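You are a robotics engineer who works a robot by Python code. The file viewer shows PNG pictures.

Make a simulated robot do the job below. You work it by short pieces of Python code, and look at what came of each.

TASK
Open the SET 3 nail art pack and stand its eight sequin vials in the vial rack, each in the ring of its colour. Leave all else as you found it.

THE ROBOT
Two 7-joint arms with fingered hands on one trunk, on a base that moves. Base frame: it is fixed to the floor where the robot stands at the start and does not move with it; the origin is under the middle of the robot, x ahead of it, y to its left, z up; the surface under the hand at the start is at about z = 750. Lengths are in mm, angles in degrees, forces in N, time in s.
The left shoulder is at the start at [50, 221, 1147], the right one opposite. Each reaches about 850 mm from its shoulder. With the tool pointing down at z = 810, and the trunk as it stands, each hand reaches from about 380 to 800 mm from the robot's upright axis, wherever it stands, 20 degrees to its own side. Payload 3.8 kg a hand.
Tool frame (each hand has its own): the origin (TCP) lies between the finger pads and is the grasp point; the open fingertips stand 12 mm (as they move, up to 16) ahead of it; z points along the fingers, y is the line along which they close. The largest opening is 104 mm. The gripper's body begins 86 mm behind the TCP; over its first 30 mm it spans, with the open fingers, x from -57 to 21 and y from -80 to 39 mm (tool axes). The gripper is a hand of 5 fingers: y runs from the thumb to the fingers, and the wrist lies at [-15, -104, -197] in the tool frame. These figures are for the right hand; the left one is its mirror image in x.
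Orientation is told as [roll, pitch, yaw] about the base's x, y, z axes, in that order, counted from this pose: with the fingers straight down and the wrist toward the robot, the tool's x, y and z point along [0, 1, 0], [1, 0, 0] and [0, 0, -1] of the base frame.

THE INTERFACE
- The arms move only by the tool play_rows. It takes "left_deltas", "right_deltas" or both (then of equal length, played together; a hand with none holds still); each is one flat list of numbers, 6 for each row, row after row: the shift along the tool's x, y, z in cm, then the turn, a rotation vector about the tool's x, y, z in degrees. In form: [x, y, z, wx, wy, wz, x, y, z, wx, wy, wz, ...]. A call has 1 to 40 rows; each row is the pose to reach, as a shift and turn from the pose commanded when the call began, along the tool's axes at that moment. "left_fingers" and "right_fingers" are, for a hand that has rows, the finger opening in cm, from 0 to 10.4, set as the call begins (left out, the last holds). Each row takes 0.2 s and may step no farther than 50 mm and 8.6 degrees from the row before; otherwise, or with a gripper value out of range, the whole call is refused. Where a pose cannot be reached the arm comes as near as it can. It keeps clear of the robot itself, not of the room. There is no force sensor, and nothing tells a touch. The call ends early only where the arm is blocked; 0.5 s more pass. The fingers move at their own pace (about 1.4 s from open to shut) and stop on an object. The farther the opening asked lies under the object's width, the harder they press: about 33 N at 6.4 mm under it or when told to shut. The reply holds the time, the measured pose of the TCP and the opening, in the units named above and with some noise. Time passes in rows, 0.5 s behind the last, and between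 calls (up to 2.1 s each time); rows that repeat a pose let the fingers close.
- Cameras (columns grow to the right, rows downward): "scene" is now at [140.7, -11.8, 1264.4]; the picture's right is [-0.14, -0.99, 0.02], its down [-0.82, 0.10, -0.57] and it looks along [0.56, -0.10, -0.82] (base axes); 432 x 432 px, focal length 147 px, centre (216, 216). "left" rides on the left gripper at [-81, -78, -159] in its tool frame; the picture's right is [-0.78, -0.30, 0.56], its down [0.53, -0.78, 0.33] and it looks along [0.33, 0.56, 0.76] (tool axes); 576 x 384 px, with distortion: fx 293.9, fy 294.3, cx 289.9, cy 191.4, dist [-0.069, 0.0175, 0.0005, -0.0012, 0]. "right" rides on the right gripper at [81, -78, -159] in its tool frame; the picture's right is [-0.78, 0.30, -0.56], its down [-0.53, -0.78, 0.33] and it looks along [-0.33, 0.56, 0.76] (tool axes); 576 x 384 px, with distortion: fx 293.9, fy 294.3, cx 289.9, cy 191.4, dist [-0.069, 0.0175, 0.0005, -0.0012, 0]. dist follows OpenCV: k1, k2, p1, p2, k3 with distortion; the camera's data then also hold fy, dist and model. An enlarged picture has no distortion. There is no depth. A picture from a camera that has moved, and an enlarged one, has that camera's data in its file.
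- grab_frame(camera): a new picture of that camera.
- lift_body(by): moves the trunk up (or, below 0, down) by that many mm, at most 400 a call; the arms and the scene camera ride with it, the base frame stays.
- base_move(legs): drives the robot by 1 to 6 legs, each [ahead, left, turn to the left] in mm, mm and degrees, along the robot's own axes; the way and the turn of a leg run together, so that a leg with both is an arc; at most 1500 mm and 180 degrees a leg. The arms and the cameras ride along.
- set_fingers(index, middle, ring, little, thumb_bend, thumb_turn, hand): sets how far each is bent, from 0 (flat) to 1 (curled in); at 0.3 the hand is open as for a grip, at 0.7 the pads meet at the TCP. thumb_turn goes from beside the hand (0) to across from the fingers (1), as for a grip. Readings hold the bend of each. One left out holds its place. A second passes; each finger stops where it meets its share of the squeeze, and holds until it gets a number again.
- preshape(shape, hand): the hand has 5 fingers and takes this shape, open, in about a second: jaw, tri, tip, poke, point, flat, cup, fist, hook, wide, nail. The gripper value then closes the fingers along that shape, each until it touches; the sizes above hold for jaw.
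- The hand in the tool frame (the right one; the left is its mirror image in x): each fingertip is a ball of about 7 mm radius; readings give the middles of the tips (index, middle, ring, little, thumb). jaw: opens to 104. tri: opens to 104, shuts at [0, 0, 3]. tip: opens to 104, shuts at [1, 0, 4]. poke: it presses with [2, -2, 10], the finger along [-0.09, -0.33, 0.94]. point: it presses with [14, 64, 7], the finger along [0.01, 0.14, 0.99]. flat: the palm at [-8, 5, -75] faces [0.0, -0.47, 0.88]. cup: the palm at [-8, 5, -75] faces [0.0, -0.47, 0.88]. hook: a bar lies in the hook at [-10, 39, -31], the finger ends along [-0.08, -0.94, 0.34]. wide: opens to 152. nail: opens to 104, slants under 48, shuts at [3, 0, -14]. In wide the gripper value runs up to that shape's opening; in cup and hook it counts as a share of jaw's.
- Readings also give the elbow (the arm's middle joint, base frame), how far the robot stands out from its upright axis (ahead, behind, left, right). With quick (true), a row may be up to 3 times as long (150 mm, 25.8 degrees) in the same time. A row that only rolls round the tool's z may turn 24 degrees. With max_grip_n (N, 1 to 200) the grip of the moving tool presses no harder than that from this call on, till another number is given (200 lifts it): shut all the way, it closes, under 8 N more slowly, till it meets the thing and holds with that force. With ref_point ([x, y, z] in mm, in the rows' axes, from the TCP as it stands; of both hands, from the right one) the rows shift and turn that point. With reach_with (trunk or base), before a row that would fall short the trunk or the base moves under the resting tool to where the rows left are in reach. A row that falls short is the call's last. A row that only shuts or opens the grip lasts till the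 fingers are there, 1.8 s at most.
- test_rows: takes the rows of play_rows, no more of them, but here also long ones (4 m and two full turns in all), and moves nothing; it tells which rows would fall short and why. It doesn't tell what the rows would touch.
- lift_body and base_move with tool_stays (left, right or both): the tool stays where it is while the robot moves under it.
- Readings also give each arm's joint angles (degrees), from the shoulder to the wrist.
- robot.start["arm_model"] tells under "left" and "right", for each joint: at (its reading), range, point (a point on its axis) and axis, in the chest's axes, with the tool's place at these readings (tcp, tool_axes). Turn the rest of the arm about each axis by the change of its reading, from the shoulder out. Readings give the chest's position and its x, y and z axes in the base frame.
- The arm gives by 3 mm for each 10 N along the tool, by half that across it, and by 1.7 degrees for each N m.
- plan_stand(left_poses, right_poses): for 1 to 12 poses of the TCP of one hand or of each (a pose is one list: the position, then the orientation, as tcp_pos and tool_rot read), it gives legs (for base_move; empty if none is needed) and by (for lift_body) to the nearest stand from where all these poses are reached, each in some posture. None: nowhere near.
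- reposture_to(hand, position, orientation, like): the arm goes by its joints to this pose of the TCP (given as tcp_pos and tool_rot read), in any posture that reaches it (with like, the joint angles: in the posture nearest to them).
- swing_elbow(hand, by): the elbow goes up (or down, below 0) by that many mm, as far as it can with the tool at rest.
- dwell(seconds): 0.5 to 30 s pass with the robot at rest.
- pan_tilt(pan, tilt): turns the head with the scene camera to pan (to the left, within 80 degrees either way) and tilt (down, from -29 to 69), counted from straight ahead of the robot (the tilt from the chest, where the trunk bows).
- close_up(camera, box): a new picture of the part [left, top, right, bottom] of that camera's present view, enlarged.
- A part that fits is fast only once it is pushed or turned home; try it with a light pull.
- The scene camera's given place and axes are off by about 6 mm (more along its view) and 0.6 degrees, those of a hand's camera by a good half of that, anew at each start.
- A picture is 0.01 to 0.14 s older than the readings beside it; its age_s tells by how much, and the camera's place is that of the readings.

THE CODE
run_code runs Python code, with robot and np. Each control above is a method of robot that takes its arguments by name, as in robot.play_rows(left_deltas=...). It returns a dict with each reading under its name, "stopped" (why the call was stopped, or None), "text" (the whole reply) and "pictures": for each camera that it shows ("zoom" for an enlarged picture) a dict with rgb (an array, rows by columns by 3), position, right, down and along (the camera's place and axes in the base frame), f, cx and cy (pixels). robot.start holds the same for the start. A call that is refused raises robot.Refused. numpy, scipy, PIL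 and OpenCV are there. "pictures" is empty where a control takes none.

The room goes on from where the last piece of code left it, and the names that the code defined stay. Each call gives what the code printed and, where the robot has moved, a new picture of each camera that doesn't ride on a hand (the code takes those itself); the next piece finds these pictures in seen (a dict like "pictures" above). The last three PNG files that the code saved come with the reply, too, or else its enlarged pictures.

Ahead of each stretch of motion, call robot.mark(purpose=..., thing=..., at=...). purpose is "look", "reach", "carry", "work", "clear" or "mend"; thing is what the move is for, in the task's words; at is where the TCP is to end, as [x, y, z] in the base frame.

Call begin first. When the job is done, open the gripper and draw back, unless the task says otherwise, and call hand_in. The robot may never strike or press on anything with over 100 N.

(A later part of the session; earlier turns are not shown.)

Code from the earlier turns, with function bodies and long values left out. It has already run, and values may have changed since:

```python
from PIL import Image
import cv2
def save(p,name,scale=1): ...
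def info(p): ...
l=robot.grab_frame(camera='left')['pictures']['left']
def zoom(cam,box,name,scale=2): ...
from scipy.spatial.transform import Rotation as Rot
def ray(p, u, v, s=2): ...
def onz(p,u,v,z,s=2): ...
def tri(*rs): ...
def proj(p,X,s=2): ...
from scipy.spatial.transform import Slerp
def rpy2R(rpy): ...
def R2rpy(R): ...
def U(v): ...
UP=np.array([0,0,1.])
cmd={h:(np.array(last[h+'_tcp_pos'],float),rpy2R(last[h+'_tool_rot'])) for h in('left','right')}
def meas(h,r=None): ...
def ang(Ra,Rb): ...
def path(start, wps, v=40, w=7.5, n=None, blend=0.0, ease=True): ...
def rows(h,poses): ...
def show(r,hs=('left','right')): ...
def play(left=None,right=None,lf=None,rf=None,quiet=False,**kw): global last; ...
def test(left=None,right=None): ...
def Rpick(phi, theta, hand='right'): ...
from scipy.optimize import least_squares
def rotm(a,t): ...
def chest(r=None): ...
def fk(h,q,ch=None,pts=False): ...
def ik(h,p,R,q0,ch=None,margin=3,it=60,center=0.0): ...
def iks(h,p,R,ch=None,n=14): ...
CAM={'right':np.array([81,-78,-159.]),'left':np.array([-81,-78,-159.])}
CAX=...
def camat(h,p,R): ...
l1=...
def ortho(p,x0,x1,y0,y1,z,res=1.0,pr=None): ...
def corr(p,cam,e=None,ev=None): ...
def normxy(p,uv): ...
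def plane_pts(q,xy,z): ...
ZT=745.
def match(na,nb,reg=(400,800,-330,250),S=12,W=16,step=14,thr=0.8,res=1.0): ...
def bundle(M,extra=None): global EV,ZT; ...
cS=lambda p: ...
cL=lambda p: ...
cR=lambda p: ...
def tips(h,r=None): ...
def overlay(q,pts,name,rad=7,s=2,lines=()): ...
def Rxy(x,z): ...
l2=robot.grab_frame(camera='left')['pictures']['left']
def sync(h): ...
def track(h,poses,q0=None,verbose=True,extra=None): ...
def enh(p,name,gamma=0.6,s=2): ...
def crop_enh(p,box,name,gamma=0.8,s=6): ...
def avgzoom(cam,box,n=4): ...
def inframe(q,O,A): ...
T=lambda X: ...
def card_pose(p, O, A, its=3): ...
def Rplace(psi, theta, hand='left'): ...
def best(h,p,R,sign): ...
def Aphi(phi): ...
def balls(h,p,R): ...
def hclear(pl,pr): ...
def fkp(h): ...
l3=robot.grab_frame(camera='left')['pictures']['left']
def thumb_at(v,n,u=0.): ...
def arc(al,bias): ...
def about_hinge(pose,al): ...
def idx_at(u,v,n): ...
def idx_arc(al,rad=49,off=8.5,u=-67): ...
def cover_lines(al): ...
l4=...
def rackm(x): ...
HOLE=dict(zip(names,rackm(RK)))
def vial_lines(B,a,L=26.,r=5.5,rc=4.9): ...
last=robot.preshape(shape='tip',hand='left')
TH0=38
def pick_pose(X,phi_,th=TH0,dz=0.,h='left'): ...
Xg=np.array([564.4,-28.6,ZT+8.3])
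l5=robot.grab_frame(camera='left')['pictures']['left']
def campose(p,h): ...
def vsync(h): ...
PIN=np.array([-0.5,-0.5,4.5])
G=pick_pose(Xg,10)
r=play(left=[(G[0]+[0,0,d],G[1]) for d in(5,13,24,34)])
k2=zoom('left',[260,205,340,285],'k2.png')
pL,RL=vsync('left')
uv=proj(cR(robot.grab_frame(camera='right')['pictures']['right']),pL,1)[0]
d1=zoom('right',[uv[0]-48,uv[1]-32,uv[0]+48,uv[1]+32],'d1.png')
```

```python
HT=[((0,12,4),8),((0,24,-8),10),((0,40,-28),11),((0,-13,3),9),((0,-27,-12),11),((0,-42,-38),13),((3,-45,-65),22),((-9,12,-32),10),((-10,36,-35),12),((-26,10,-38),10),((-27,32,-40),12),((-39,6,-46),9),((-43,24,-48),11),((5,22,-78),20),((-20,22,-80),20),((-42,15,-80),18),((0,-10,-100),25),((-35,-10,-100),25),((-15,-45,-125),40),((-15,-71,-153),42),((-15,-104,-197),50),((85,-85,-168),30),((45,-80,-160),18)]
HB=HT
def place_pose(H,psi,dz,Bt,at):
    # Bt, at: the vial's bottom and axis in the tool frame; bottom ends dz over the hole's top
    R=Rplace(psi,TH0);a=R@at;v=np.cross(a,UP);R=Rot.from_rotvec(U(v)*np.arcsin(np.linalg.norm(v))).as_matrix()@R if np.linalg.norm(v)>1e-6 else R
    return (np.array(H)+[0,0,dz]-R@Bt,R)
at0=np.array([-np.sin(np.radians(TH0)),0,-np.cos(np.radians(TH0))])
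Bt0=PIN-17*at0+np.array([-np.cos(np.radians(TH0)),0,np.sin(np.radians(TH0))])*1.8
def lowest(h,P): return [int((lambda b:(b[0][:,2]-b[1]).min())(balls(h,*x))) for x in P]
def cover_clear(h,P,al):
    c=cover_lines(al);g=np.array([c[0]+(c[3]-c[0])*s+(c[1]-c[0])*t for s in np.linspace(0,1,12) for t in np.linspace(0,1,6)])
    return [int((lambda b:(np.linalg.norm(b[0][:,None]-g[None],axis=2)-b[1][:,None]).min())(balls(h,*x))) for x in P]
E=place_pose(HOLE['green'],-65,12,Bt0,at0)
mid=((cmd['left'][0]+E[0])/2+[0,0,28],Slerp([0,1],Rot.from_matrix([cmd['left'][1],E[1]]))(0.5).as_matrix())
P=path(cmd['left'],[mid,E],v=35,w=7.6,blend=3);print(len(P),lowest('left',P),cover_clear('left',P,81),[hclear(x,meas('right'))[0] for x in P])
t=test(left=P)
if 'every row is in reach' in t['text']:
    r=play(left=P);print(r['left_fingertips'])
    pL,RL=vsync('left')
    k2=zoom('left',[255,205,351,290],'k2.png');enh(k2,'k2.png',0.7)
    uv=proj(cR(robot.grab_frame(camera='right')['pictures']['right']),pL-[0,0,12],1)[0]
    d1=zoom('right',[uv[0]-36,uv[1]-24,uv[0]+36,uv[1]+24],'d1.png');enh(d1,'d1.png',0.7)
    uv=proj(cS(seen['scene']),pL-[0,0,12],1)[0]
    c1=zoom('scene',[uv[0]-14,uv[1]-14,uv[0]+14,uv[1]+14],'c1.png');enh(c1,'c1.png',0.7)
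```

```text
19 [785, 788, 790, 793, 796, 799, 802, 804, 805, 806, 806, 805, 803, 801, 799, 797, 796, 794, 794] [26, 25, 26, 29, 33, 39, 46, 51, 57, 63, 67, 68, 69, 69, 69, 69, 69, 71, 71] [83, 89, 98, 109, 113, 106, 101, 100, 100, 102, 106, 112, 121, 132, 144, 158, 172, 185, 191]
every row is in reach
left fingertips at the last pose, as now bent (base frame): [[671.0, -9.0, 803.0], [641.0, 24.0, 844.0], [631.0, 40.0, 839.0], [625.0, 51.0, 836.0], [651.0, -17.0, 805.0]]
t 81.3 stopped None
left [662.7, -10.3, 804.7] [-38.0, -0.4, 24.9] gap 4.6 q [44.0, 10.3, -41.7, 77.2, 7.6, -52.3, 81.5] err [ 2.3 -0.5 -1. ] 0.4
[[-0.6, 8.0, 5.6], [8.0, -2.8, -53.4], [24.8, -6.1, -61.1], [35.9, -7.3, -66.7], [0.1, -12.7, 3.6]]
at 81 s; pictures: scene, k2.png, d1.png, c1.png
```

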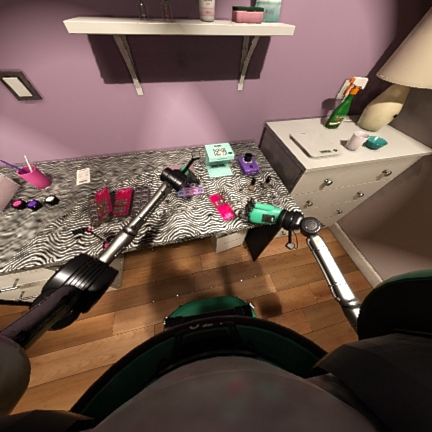

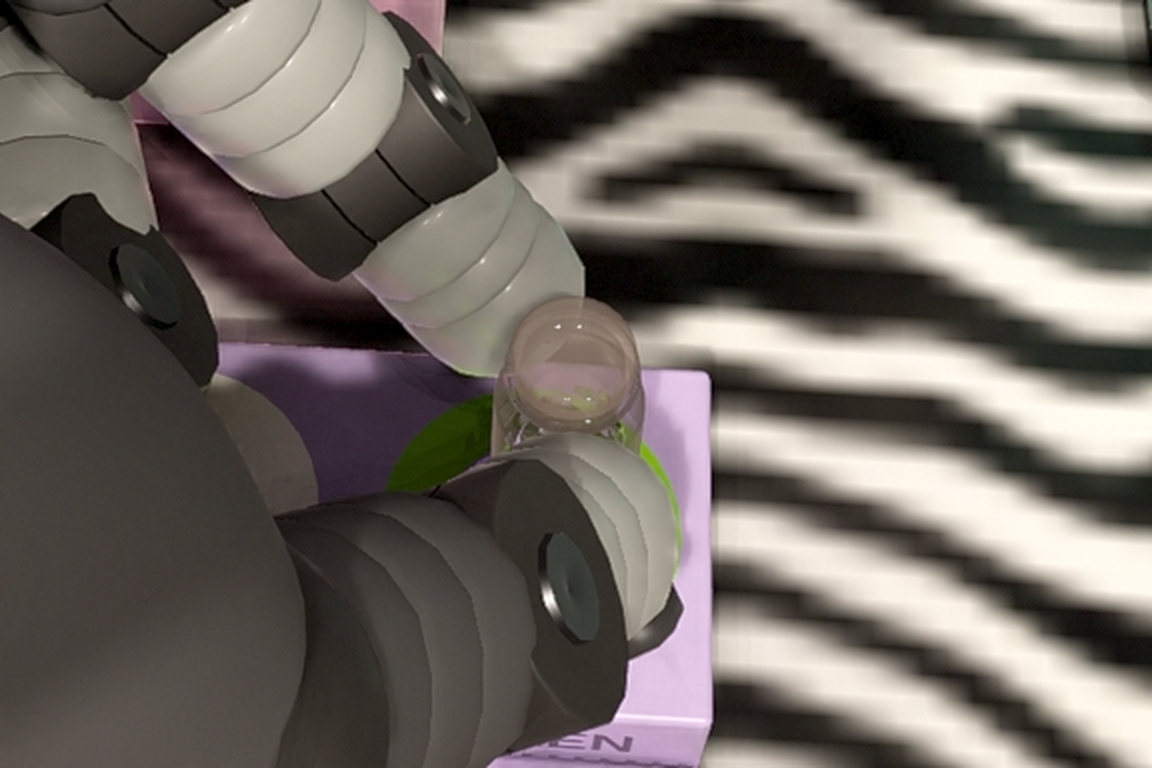

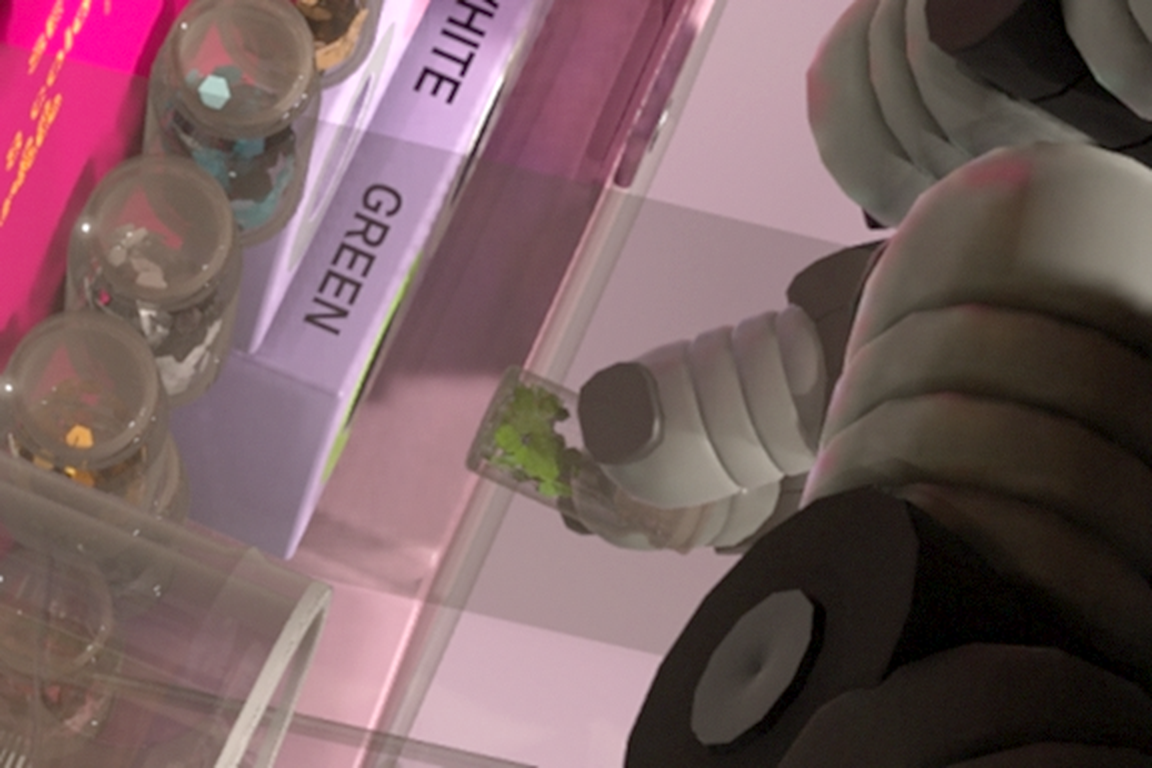

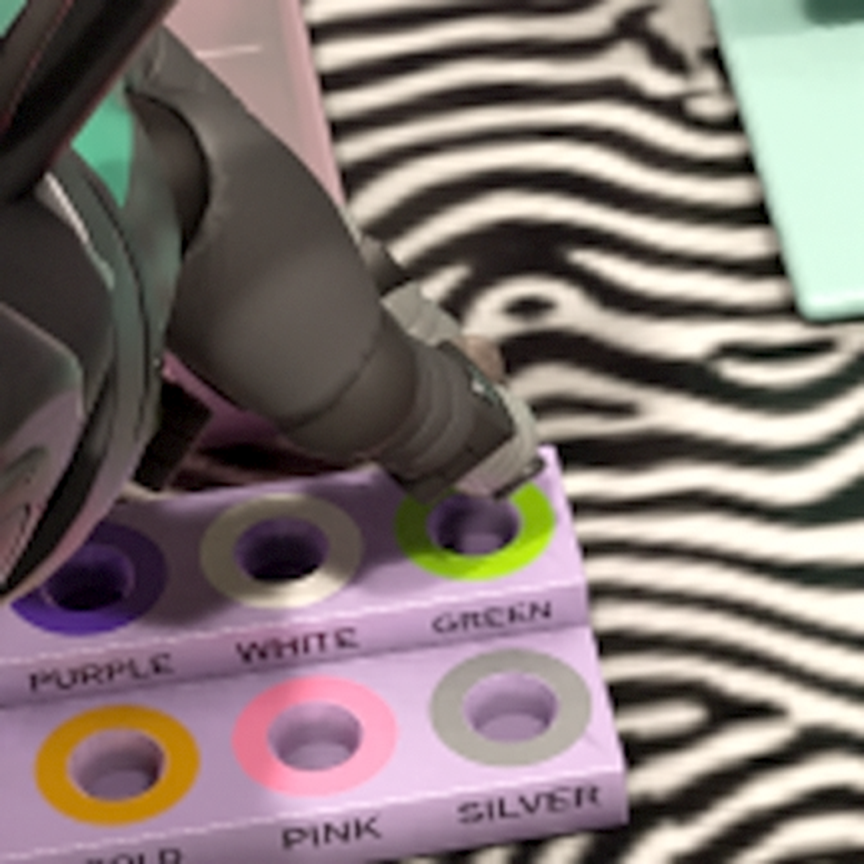

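```python
def ring_lines(n,rs=(7.15,12.3)):
    t=np.linspace(0,2*np.pi,41);return [HOLE[n]+np.stack([r*np.cos(t),r*np.sin(t),0*t],1) for r in rs]
def ring_offset(q,n,col):
    # shift of the seen ring against the model, on the ring's plane
    H=HOLE[n];I,m,xs,ys=ortho(q,H[0]-18,H[0]+18,H[1]-18,H[1]+18,H[2],0.1);return I
I=[ring_offset(q,'green',0) for q in(cL(k2),cS(c1))]
for im in I:
    cv2.circle(im,(180,180),123,(255,0,0),1);cv2.circle(im,(180,180),72,(255,0,0),1)
Image.fromarray(np.hstack(I)).resize((1440,720)).save('o.png')
def fit_vial(obs,B0,a0,L=24.,wa=4.,wy=None):
    def un(x): return B0+x[:3],U(a0+np.array([x[3],x[4],0])/57.3)
    def f(x):
        B,a=un(x);r=[]
        for q,s,uv,sd in obs:
            o,d=ray(q,*uv);r+=list(np.cross(B+a*s-o,d)/sd)
        return np.array(r+[x[3]/wa,x[4]/wa]+list(x[:3]/4))
    s=least_squares(f,np.zeros(5));return un(s.x)
B,a=fit_vial([(cL(k2),23.5,(573,361),0.2),(cR(d1),0,(490,418),0.6),(cR(d1),12,(590,462),0.6)],pL+RL@Bt0,RL@at0);print(B.round(1),a.round(3),'tool',(RL.T@(B-pL)).round(1),Bt0.round(1),HOLE['green'].round(1))
overlay(cL(k2),tips('left')[[0,4]],'k2.png',lines=vial_lines(B,a,23.5)+ring_lines('green'))
overlay(cR(d1),tips('left')[[0,4]],'d1.png',lines=vial_lines(B,a,23.5)+ring_lines('green'))
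```

```text
[661.8 -17.3 785.7] [-0.036 -0.001  0.999] tool [ 6.4 -1.9 19.4] [ 8.5 -0.5 19. ] [662.1 -14.5 773.4]
at 81 s; pictures: o.png, k2.png, d1.png
```

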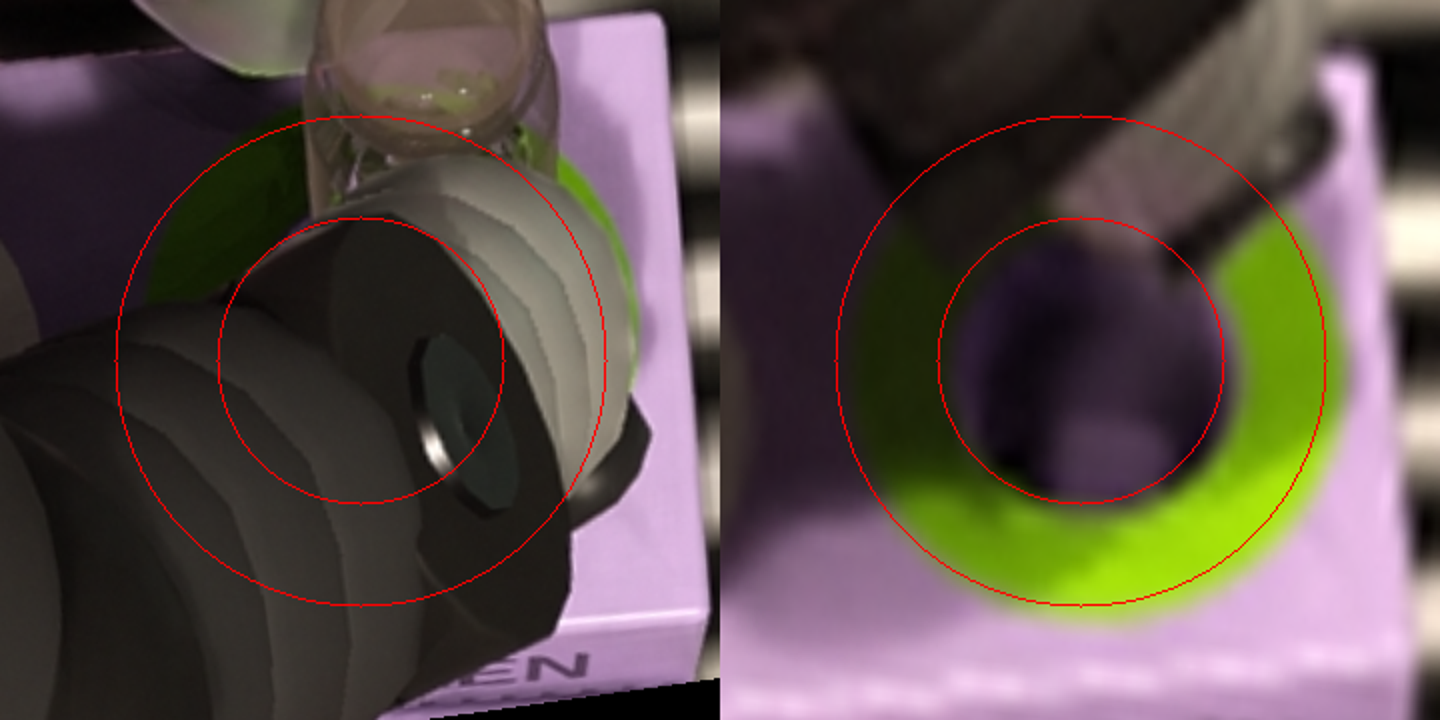

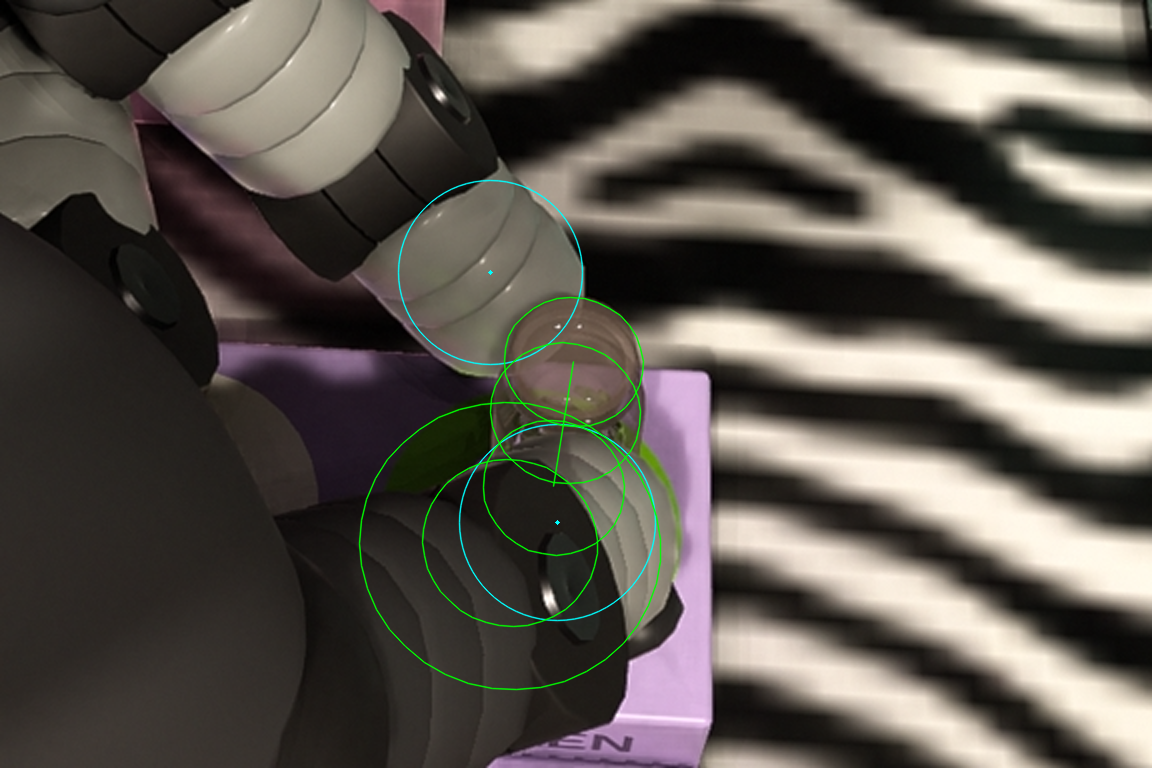

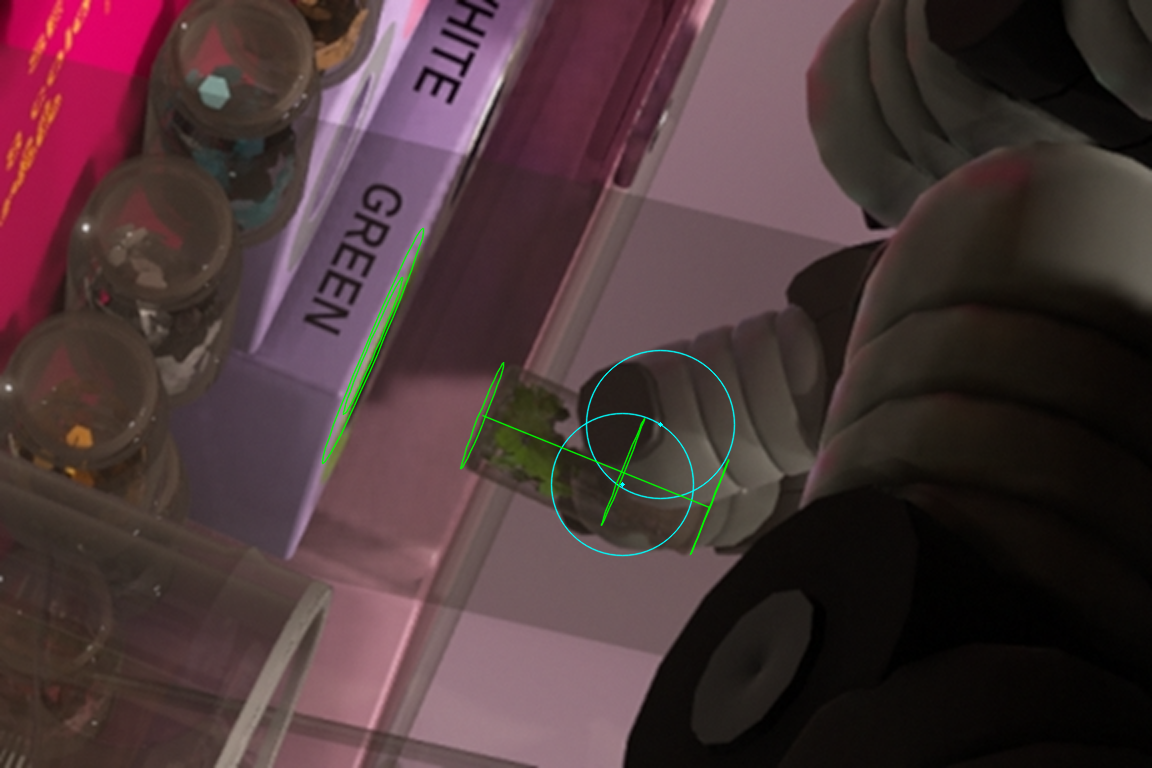

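```python
Hs=np.array([663.0,-16.1,773.4])
d=Hs-B;p0,Rr=cmd['left'];dxy=np.array([d[0],d[1],0])
r=play(left=[(p0+dxy+[0,0,z],Rr) for z in(-4,-9,d[2]-0.5,d[2]-3.5)]);print(r['left_fingertips'])
k2=zoom('left',[255,205,351,290],'k2.png');enh(k2,'k2.png',0.7)
uv=proj(cR(d1),HOLE['green'],1);uv=proj(cR(robot.grab_frame(camera='right')['pictures']['right']),HOLE['green']+[0,0,8],1)[0]
d1=zoom('right',[uv[0]-30,uv[1]-20,uv[0]+30,uv[1]+20],'d1.png');enh(d1,'d1.png',0.7)
uv=proj(cS(seen['scene']),HOLE['green'],1)[0]
c1=zoom('scene',[uv[0]-12,uv[1]-12,uv[0]+12,uv[1]+12],'c1.png');enh(c1,'c1.png',0.7)
```

```text
t 82.6 stopped None
left [662.5, -7.8, 789.9] [-38.0, -0.5, 24.8] gap 4.7 q [43.5, 9.8, -41.8, 75.0, 6.8, -49.9, 81.4] err [0.9 1.2 0.7] 0.2
[[-0.6, 8.0, 5.6], [8.0, -2.8, -53.4], [24.8, -6.1, -61.1], [35.9, -7.3, -66.7], [-0.9, -12.3, 2.4]]
at 83 s; pictures: scene, k2.png, d1.png, c1.png
```

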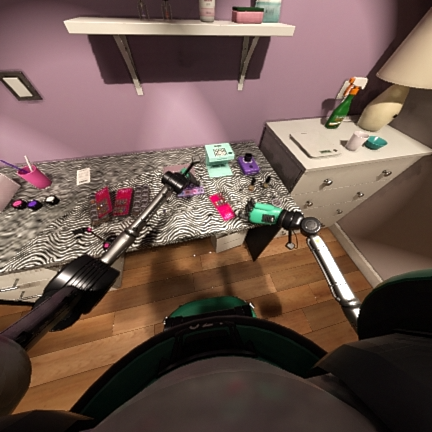

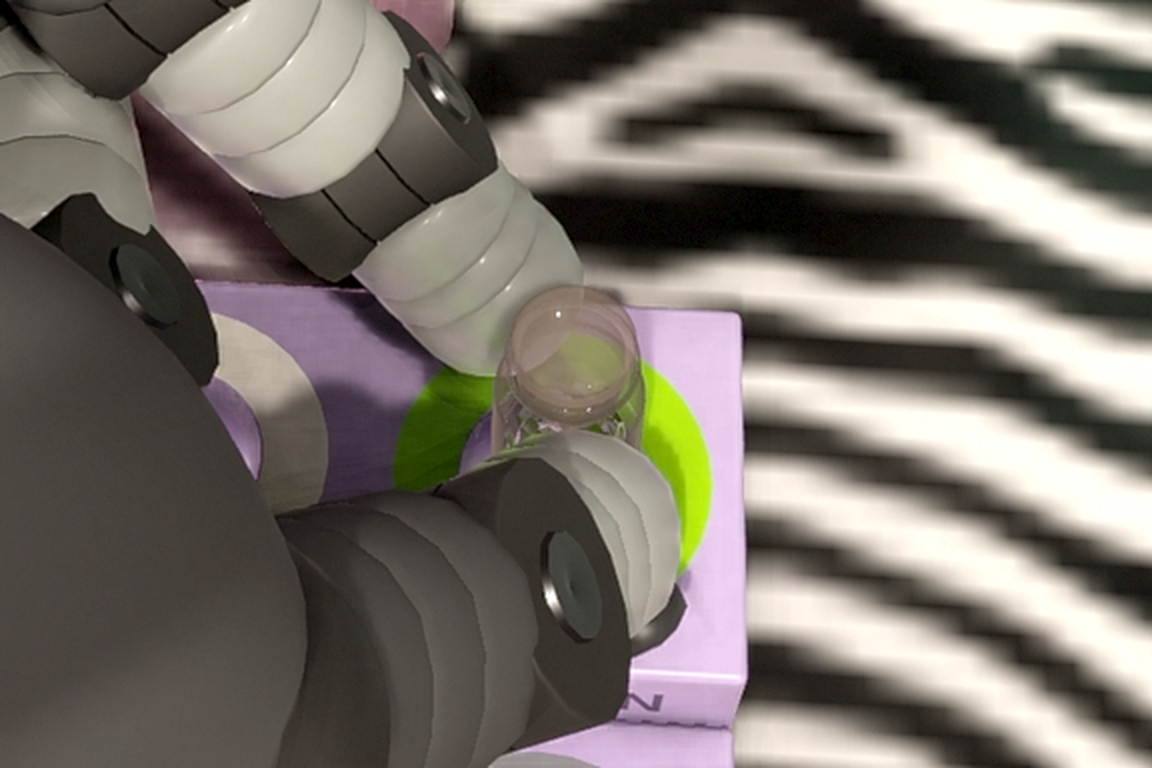

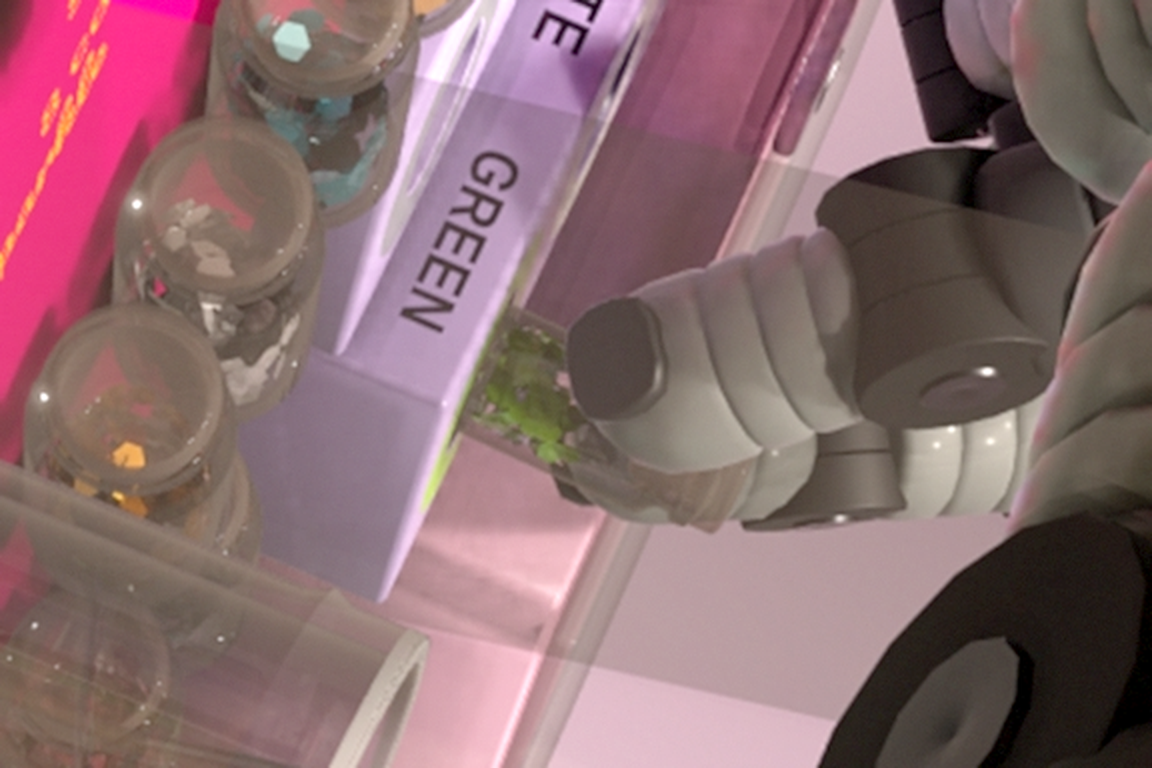

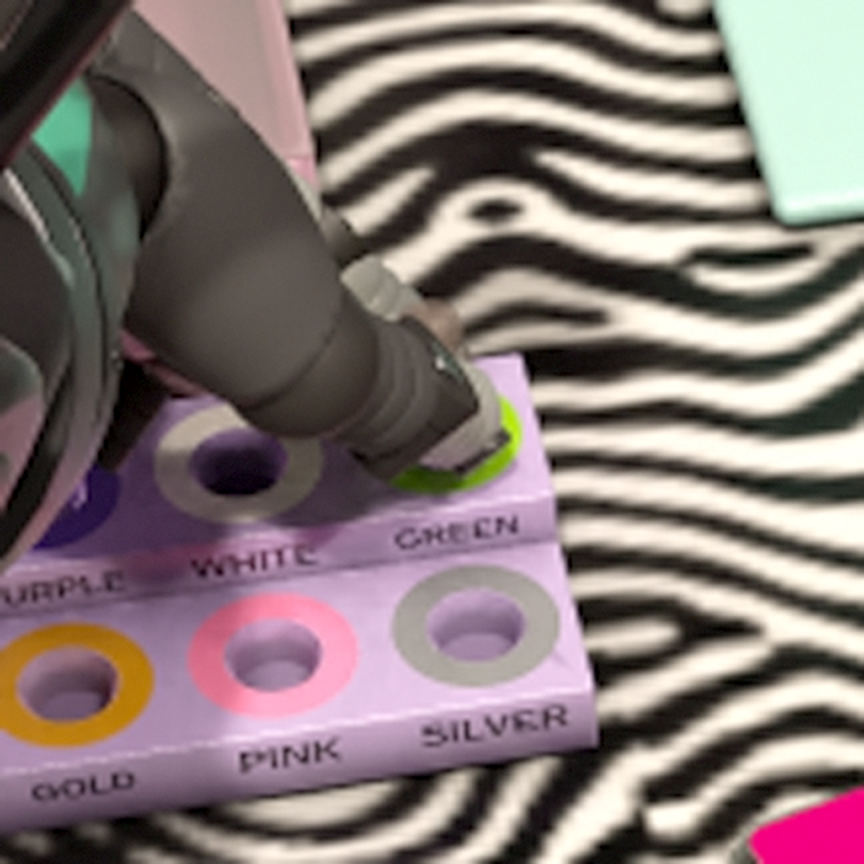

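```python
import inspect
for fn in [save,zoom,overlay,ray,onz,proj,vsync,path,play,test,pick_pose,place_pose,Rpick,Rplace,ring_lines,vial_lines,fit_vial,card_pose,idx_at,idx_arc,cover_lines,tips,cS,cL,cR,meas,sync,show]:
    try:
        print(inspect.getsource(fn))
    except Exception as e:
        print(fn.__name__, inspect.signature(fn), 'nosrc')
```

```text
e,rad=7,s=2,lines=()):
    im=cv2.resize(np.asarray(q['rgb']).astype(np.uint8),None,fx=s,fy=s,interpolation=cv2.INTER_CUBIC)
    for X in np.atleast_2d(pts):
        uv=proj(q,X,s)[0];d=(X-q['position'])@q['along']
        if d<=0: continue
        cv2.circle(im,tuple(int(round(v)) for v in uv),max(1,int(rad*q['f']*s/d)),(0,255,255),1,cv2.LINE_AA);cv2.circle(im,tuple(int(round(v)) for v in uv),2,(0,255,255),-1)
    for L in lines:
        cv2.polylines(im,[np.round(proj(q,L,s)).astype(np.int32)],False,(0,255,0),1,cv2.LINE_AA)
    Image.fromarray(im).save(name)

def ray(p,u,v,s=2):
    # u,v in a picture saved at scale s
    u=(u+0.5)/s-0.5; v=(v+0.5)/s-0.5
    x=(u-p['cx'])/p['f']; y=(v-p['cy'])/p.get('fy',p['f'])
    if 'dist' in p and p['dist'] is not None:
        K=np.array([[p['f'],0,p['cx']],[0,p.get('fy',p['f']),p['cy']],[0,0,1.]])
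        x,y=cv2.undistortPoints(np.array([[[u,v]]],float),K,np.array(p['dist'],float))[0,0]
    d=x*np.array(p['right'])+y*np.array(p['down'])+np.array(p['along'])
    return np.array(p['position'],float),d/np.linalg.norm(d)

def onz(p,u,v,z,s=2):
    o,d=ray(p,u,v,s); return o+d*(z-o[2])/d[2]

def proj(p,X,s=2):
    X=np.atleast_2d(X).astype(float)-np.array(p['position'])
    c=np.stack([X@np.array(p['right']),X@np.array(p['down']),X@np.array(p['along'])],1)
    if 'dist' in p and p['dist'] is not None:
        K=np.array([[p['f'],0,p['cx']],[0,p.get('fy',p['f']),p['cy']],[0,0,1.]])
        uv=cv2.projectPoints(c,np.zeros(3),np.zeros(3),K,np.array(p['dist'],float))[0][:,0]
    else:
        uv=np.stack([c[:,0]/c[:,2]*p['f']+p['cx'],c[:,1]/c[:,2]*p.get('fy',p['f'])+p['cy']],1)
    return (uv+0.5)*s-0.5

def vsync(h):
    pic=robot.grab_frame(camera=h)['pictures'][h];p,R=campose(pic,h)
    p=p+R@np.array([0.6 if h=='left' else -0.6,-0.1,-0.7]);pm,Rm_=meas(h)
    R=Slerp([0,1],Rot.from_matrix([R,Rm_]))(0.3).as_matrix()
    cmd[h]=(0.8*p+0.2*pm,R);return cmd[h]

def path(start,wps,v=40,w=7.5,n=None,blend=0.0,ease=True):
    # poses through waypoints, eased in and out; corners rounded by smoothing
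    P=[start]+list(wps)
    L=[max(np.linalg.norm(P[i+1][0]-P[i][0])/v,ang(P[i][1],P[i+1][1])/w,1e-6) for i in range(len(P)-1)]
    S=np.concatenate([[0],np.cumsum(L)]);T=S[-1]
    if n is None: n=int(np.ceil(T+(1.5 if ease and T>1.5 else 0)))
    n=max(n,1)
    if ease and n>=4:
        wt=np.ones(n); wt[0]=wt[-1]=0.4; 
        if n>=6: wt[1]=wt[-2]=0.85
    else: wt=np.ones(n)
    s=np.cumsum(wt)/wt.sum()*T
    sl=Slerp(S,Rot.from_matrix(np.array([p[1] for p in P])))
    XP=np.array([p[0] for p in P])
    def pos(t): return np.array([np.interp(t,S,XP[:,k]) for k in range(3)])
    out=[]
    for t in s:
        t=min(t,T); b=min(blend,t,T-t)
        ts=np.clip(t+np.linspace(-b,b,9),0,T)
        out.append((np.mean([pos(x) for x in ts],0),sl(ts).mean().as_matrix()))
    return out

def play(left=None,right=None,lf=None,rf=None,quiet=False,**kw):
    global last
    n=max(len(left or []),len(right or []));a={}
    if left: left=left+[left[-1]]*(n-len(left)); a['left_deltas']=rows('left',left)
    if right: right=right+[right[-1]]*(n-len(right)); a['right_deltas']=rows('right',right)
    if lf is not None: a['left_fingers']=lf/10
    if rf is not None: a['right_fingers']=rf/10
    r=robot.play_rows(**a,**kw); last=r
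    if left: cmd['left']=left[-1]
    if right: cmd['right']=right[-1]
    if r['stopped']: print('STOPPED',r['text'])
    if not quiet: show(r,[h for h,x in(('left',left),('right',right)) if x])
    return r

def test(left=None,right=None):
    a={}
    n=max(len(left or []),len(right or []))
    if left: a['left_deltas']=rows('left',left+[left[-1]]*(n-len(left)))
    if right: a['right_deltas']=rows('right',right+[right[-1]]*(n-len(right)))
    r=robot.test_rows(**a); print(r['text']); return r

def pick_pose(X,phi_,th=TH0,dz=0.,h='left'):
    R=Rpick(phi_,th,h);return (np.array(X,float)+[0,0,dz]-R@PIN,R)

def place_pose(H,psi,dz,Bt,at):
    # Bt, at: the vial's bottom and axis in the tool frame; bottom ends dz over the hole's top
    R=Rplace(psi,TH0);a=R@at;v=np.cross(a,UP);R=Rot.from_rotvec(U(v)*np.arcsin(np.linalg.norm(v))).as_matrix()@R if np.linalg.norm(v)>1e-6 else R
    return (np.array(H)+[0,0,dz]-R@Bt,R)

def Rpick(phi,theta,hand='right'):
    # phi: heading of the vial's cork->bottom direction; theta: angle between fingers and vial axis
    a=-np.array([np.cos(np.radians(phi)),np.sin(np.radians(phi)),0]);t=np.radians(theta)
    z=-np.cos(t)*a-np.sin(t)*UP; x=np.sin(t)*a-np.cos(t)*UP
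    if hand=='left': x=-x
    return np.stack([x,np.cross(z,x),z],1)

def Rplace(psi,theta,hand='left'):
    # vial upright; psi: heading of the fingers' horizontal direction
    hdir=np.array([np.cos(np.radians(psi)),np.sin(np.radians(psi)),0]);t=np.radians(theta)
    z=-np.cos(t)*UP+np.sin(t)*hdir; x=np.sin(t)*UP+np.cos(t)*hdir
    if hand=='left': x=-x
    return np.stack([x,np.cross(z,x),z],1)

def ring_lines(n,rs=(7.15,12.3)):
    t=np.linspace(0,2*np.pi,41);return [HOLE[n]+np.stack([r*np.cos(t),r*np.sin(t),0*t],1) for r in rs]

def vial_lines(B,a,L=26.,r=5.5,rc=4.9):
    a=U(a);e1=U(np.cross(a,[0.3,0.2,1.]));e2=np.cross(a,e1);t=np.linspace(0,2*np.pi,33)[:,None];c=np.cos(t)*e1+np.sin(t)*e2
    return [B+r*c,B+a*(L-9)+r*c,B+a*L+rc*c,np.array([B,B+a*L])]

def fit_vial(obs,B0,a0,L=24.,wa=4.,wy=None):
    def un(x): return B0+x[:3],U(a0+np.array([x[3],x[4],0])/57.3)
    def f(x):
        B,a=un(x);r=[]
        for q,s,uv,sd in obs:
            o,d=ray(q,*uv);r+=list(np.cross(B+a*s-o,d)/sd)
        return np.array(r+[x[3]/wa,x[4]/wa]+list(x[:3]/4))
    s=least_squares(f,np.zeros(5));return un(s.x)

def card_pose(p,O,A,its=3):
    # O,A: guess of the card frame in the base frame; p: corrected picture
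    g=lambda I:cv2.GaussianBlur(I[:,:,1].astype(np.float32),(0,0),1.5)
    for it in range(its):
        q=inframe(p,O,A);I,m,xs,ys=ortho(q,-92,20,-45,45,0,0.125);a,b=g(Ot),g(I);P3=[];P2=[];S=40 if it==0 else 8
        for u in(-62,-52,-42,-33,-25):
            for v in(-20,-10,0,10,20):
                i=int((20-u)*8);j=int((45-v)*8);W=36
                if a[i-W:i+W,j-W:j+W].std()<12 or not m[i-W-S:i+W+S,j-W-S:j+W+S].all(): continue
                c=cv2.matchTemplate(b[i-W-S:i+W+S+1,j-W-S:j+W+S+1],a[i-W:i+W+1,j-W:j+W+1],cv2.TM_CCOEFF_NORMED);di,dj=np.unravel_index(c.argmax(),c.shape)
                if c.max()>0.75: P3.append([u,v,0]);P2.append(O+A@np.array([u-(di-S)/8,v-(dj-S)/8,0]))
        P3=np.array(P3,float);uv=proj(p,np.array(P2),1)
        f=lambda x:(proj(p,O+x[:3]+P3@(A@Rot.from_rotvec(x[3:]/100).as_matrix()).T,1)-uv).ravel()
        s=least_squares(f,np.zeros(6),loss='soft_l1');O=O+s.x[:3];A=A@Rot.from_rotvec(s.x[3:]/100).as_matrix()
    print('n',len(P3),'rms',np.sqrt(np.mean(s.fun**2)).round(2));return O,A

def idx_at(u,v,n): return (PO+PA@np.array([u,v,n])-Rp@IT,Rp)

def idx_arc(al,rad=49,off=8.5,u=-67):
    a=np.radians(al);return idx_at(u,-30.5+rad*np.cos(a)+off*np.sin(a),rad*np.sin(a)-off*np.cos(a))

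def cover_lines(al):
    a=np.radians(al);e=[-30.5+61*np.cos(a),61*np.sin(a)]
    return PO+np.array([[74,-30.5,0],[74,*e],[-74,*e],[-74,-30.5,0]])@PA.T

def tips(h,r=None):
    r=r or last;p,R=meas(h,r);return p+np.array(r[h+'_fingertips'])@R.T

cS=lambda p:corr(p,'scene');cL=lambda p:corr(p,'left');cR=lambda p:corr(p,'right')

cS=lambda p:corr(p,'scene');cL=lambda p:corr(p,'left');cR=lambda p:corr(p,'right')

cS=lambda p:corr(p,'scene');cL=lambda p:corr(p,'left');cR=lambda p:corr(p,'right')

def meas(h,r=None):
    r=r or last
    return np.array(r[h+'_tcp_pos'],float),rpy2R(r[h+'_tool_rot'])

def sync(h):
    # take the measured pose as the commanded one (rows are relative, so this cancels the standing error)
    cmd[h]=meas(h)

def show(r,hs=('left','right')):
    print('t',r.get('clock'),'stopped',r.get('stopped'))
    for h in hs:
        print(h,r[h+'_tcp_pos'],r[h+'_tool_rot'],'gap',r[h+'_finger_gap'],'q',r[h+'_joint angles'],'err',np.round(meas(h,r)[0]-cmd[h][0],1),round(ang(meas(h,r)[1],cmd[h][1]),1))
at 83 s; pictures: none, as the robot has not moved
```

```python
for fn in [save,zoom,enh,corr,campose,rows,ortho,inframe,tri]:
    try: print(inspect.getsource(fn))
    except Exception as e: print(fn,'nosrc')
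print(Bt,at0,Bt0,PIN,TH0); print({k:np.round(v,1) for k,v in HOLE.items()})
pS=robot.grab_frame(camera='scene')['pictures']['scene'];pL=robot.grab_frame(camera='left')['pictures']['left'];r=robot.grab_frame(camera='right');pR=r['pictures']['right']
print(r['text'])
save(pS,'s.png');save(pL,'l.png');save(pR,'r.png')
```

```text
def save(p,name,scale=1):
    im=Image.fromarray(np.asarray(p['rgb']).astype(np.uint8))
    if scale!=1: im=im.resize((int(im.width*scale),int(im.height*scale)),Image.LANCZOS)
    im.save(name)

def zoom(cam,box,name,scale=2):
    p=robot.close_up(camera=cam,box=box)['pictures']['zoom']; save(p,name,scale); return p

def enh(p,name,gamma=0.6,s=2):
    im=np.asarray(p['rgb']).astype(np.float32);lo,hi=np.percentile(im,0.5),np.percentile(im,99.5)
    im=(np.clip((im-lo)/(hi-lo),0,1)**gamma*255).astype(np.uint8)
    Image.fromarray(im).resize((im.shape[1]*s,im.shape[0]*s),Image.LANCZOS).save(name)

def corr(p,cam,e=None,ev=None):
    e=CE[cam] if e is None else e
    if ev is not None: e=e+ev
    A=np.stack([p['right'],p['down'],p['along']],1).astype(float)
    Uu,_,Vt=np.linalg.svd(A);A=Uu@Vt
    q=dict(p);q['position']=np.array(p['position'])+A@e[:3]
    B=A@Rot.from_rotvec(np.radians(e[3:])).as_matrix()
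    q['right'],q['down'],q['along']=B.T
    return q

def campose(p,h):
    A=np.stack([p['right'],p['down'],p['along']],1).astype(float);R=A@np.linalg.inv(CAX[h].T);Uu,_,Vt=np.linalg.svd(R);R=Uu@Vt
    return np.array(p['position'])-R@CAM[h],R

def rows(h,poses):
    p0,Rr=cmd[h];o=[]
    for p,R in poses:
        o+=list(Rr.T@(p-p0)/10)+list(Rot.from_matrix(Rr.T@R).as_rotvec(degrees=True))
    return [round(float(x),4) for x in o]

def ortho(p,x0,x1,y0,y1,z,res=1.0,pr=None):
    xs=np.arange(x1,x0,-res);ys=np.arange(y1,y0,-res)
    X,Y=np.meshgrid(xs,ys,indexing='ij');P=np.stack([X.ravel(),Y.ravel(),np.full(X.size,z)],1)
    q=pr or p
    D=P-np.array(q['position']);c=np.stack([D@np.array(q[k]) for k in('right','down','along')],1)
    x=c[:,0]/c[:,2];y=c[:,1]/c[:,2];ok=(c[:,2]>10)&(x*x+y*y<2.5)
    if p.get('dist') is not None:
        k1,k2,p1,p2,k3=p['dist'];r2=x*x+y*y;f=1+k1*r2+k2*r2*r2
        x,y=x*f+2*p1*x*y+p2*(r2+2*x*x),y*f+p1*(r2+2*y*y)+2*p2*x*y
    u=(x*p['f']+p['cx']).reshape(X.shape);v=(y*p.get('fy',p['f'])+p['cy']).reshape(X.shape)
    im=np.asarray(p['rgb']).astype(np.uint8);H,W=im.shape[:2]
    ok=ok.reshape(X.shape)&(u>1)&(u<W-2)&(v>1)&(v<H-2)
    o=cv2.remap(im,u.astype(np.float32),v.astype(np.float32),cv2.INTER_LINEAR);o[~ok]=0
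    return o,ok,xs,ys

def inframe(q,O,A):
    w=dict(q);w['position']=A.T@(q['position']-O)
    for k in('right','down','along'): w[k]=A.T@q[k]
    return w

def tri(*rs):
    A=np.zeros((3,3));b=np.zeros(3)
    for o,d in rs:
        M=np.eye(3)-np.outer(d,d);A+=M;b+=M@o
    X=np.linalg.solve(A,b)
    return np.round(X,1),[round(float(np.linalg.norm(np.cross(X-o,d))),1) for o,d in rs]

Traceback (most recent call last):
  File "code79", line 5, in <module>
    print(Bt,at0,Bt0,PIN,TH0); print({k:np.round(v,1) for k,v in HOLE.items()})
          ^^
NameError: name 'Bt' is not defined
at 83 s; pictures: none, as the robot has not moved
```

```python
print(at0,Bt0,PIN,TH0); print({k:np.round(v,1) for k,v in HOLE.items()})
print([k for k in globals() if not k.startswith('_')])
pS=robot.grab_frame(camera='scene')['pictures']['scene'];pL=robot.grab_frame(camera='left')['pictures']['left'];r=robot.grab_frame(camera='right');pR=r['pictures']['right']
print(r['text'])
save(pS,'s.png',2);save(pL,'l.png',2);save(pR,'r.png',2)
```

```text
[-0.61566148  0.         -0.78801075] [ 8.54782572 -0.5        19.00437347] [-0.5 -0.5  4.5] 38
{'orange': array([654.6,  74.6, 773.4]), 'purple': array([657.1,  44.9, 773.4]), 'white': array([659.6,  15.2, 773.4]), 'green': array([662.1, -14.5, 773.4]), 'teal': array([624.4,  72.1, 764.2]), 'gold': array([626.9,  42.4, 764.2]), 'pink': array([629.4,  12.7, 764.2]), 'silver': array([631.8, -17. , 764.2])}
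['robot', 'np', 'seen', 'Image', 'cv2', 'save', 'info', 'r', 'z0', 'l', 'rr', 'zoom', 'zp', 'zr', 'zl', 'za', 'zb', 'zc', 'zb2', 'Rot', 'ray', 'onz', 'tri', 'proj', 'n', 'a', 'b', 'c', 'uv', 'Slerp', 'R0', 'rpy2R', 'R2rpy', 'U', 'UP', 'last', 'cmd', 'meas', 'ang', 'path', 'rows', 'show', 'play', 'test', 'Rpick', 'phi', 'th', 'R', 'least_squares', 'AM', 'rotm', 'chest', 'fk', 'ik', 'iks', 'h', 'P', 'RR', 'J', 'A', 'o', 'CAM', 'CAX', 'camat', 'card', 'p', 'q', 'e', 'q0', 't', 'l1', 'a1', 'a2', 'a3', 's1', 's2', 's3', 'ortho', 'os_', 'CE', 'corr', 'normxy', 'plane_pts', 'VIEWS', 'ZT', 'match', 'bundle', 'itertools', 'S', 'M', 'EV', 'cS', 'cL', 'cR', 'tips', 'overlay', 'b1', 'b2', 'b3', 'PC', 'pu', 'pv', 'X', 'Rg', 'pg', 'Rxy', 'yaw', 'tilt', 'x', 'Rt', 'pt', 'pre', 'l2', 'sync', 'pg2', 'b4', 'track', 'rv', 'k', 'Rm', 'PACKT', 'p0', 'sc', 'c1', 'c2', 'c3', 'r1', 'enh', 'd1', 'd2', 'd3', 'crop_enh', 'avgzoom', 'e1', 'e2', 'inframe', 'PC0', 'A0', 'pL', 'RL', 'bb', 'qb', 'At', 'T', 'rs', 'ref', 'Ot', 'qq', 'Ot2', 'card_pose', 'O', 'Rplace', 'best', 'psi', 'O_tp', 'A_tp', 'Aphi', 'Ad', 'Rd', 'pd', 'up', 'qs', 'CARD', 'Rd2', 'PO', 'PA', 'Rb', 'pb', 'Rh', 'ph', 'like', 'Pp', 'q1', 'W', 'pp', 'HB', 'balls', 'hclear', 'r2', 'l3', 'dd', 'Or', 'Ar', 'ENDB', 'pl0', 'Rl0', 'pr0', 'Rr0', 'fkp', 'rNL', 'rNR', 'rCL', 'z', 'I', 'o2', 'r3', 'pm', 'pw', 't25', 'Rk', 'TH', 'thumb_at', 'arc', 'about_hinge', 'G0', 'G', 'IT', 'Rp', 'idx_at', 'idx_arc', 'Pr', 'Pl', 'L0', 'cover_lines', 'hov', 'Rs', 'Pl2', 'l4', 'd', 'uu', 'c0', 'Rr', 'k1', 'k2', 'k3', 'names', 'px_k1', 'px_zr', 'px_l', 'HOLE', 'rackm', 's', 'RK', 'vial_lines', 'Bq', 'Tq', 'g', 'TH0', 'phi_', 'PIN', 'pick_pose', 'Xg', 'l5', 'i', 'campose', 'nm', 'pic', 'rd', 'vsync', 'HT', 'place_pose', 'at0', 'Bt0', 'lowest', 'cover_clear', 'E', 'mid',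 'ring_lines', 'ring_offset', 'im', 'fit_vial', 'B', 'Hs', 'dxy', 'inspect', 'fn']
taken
at 83 s; pictures: s.png, l.png, r.png
```

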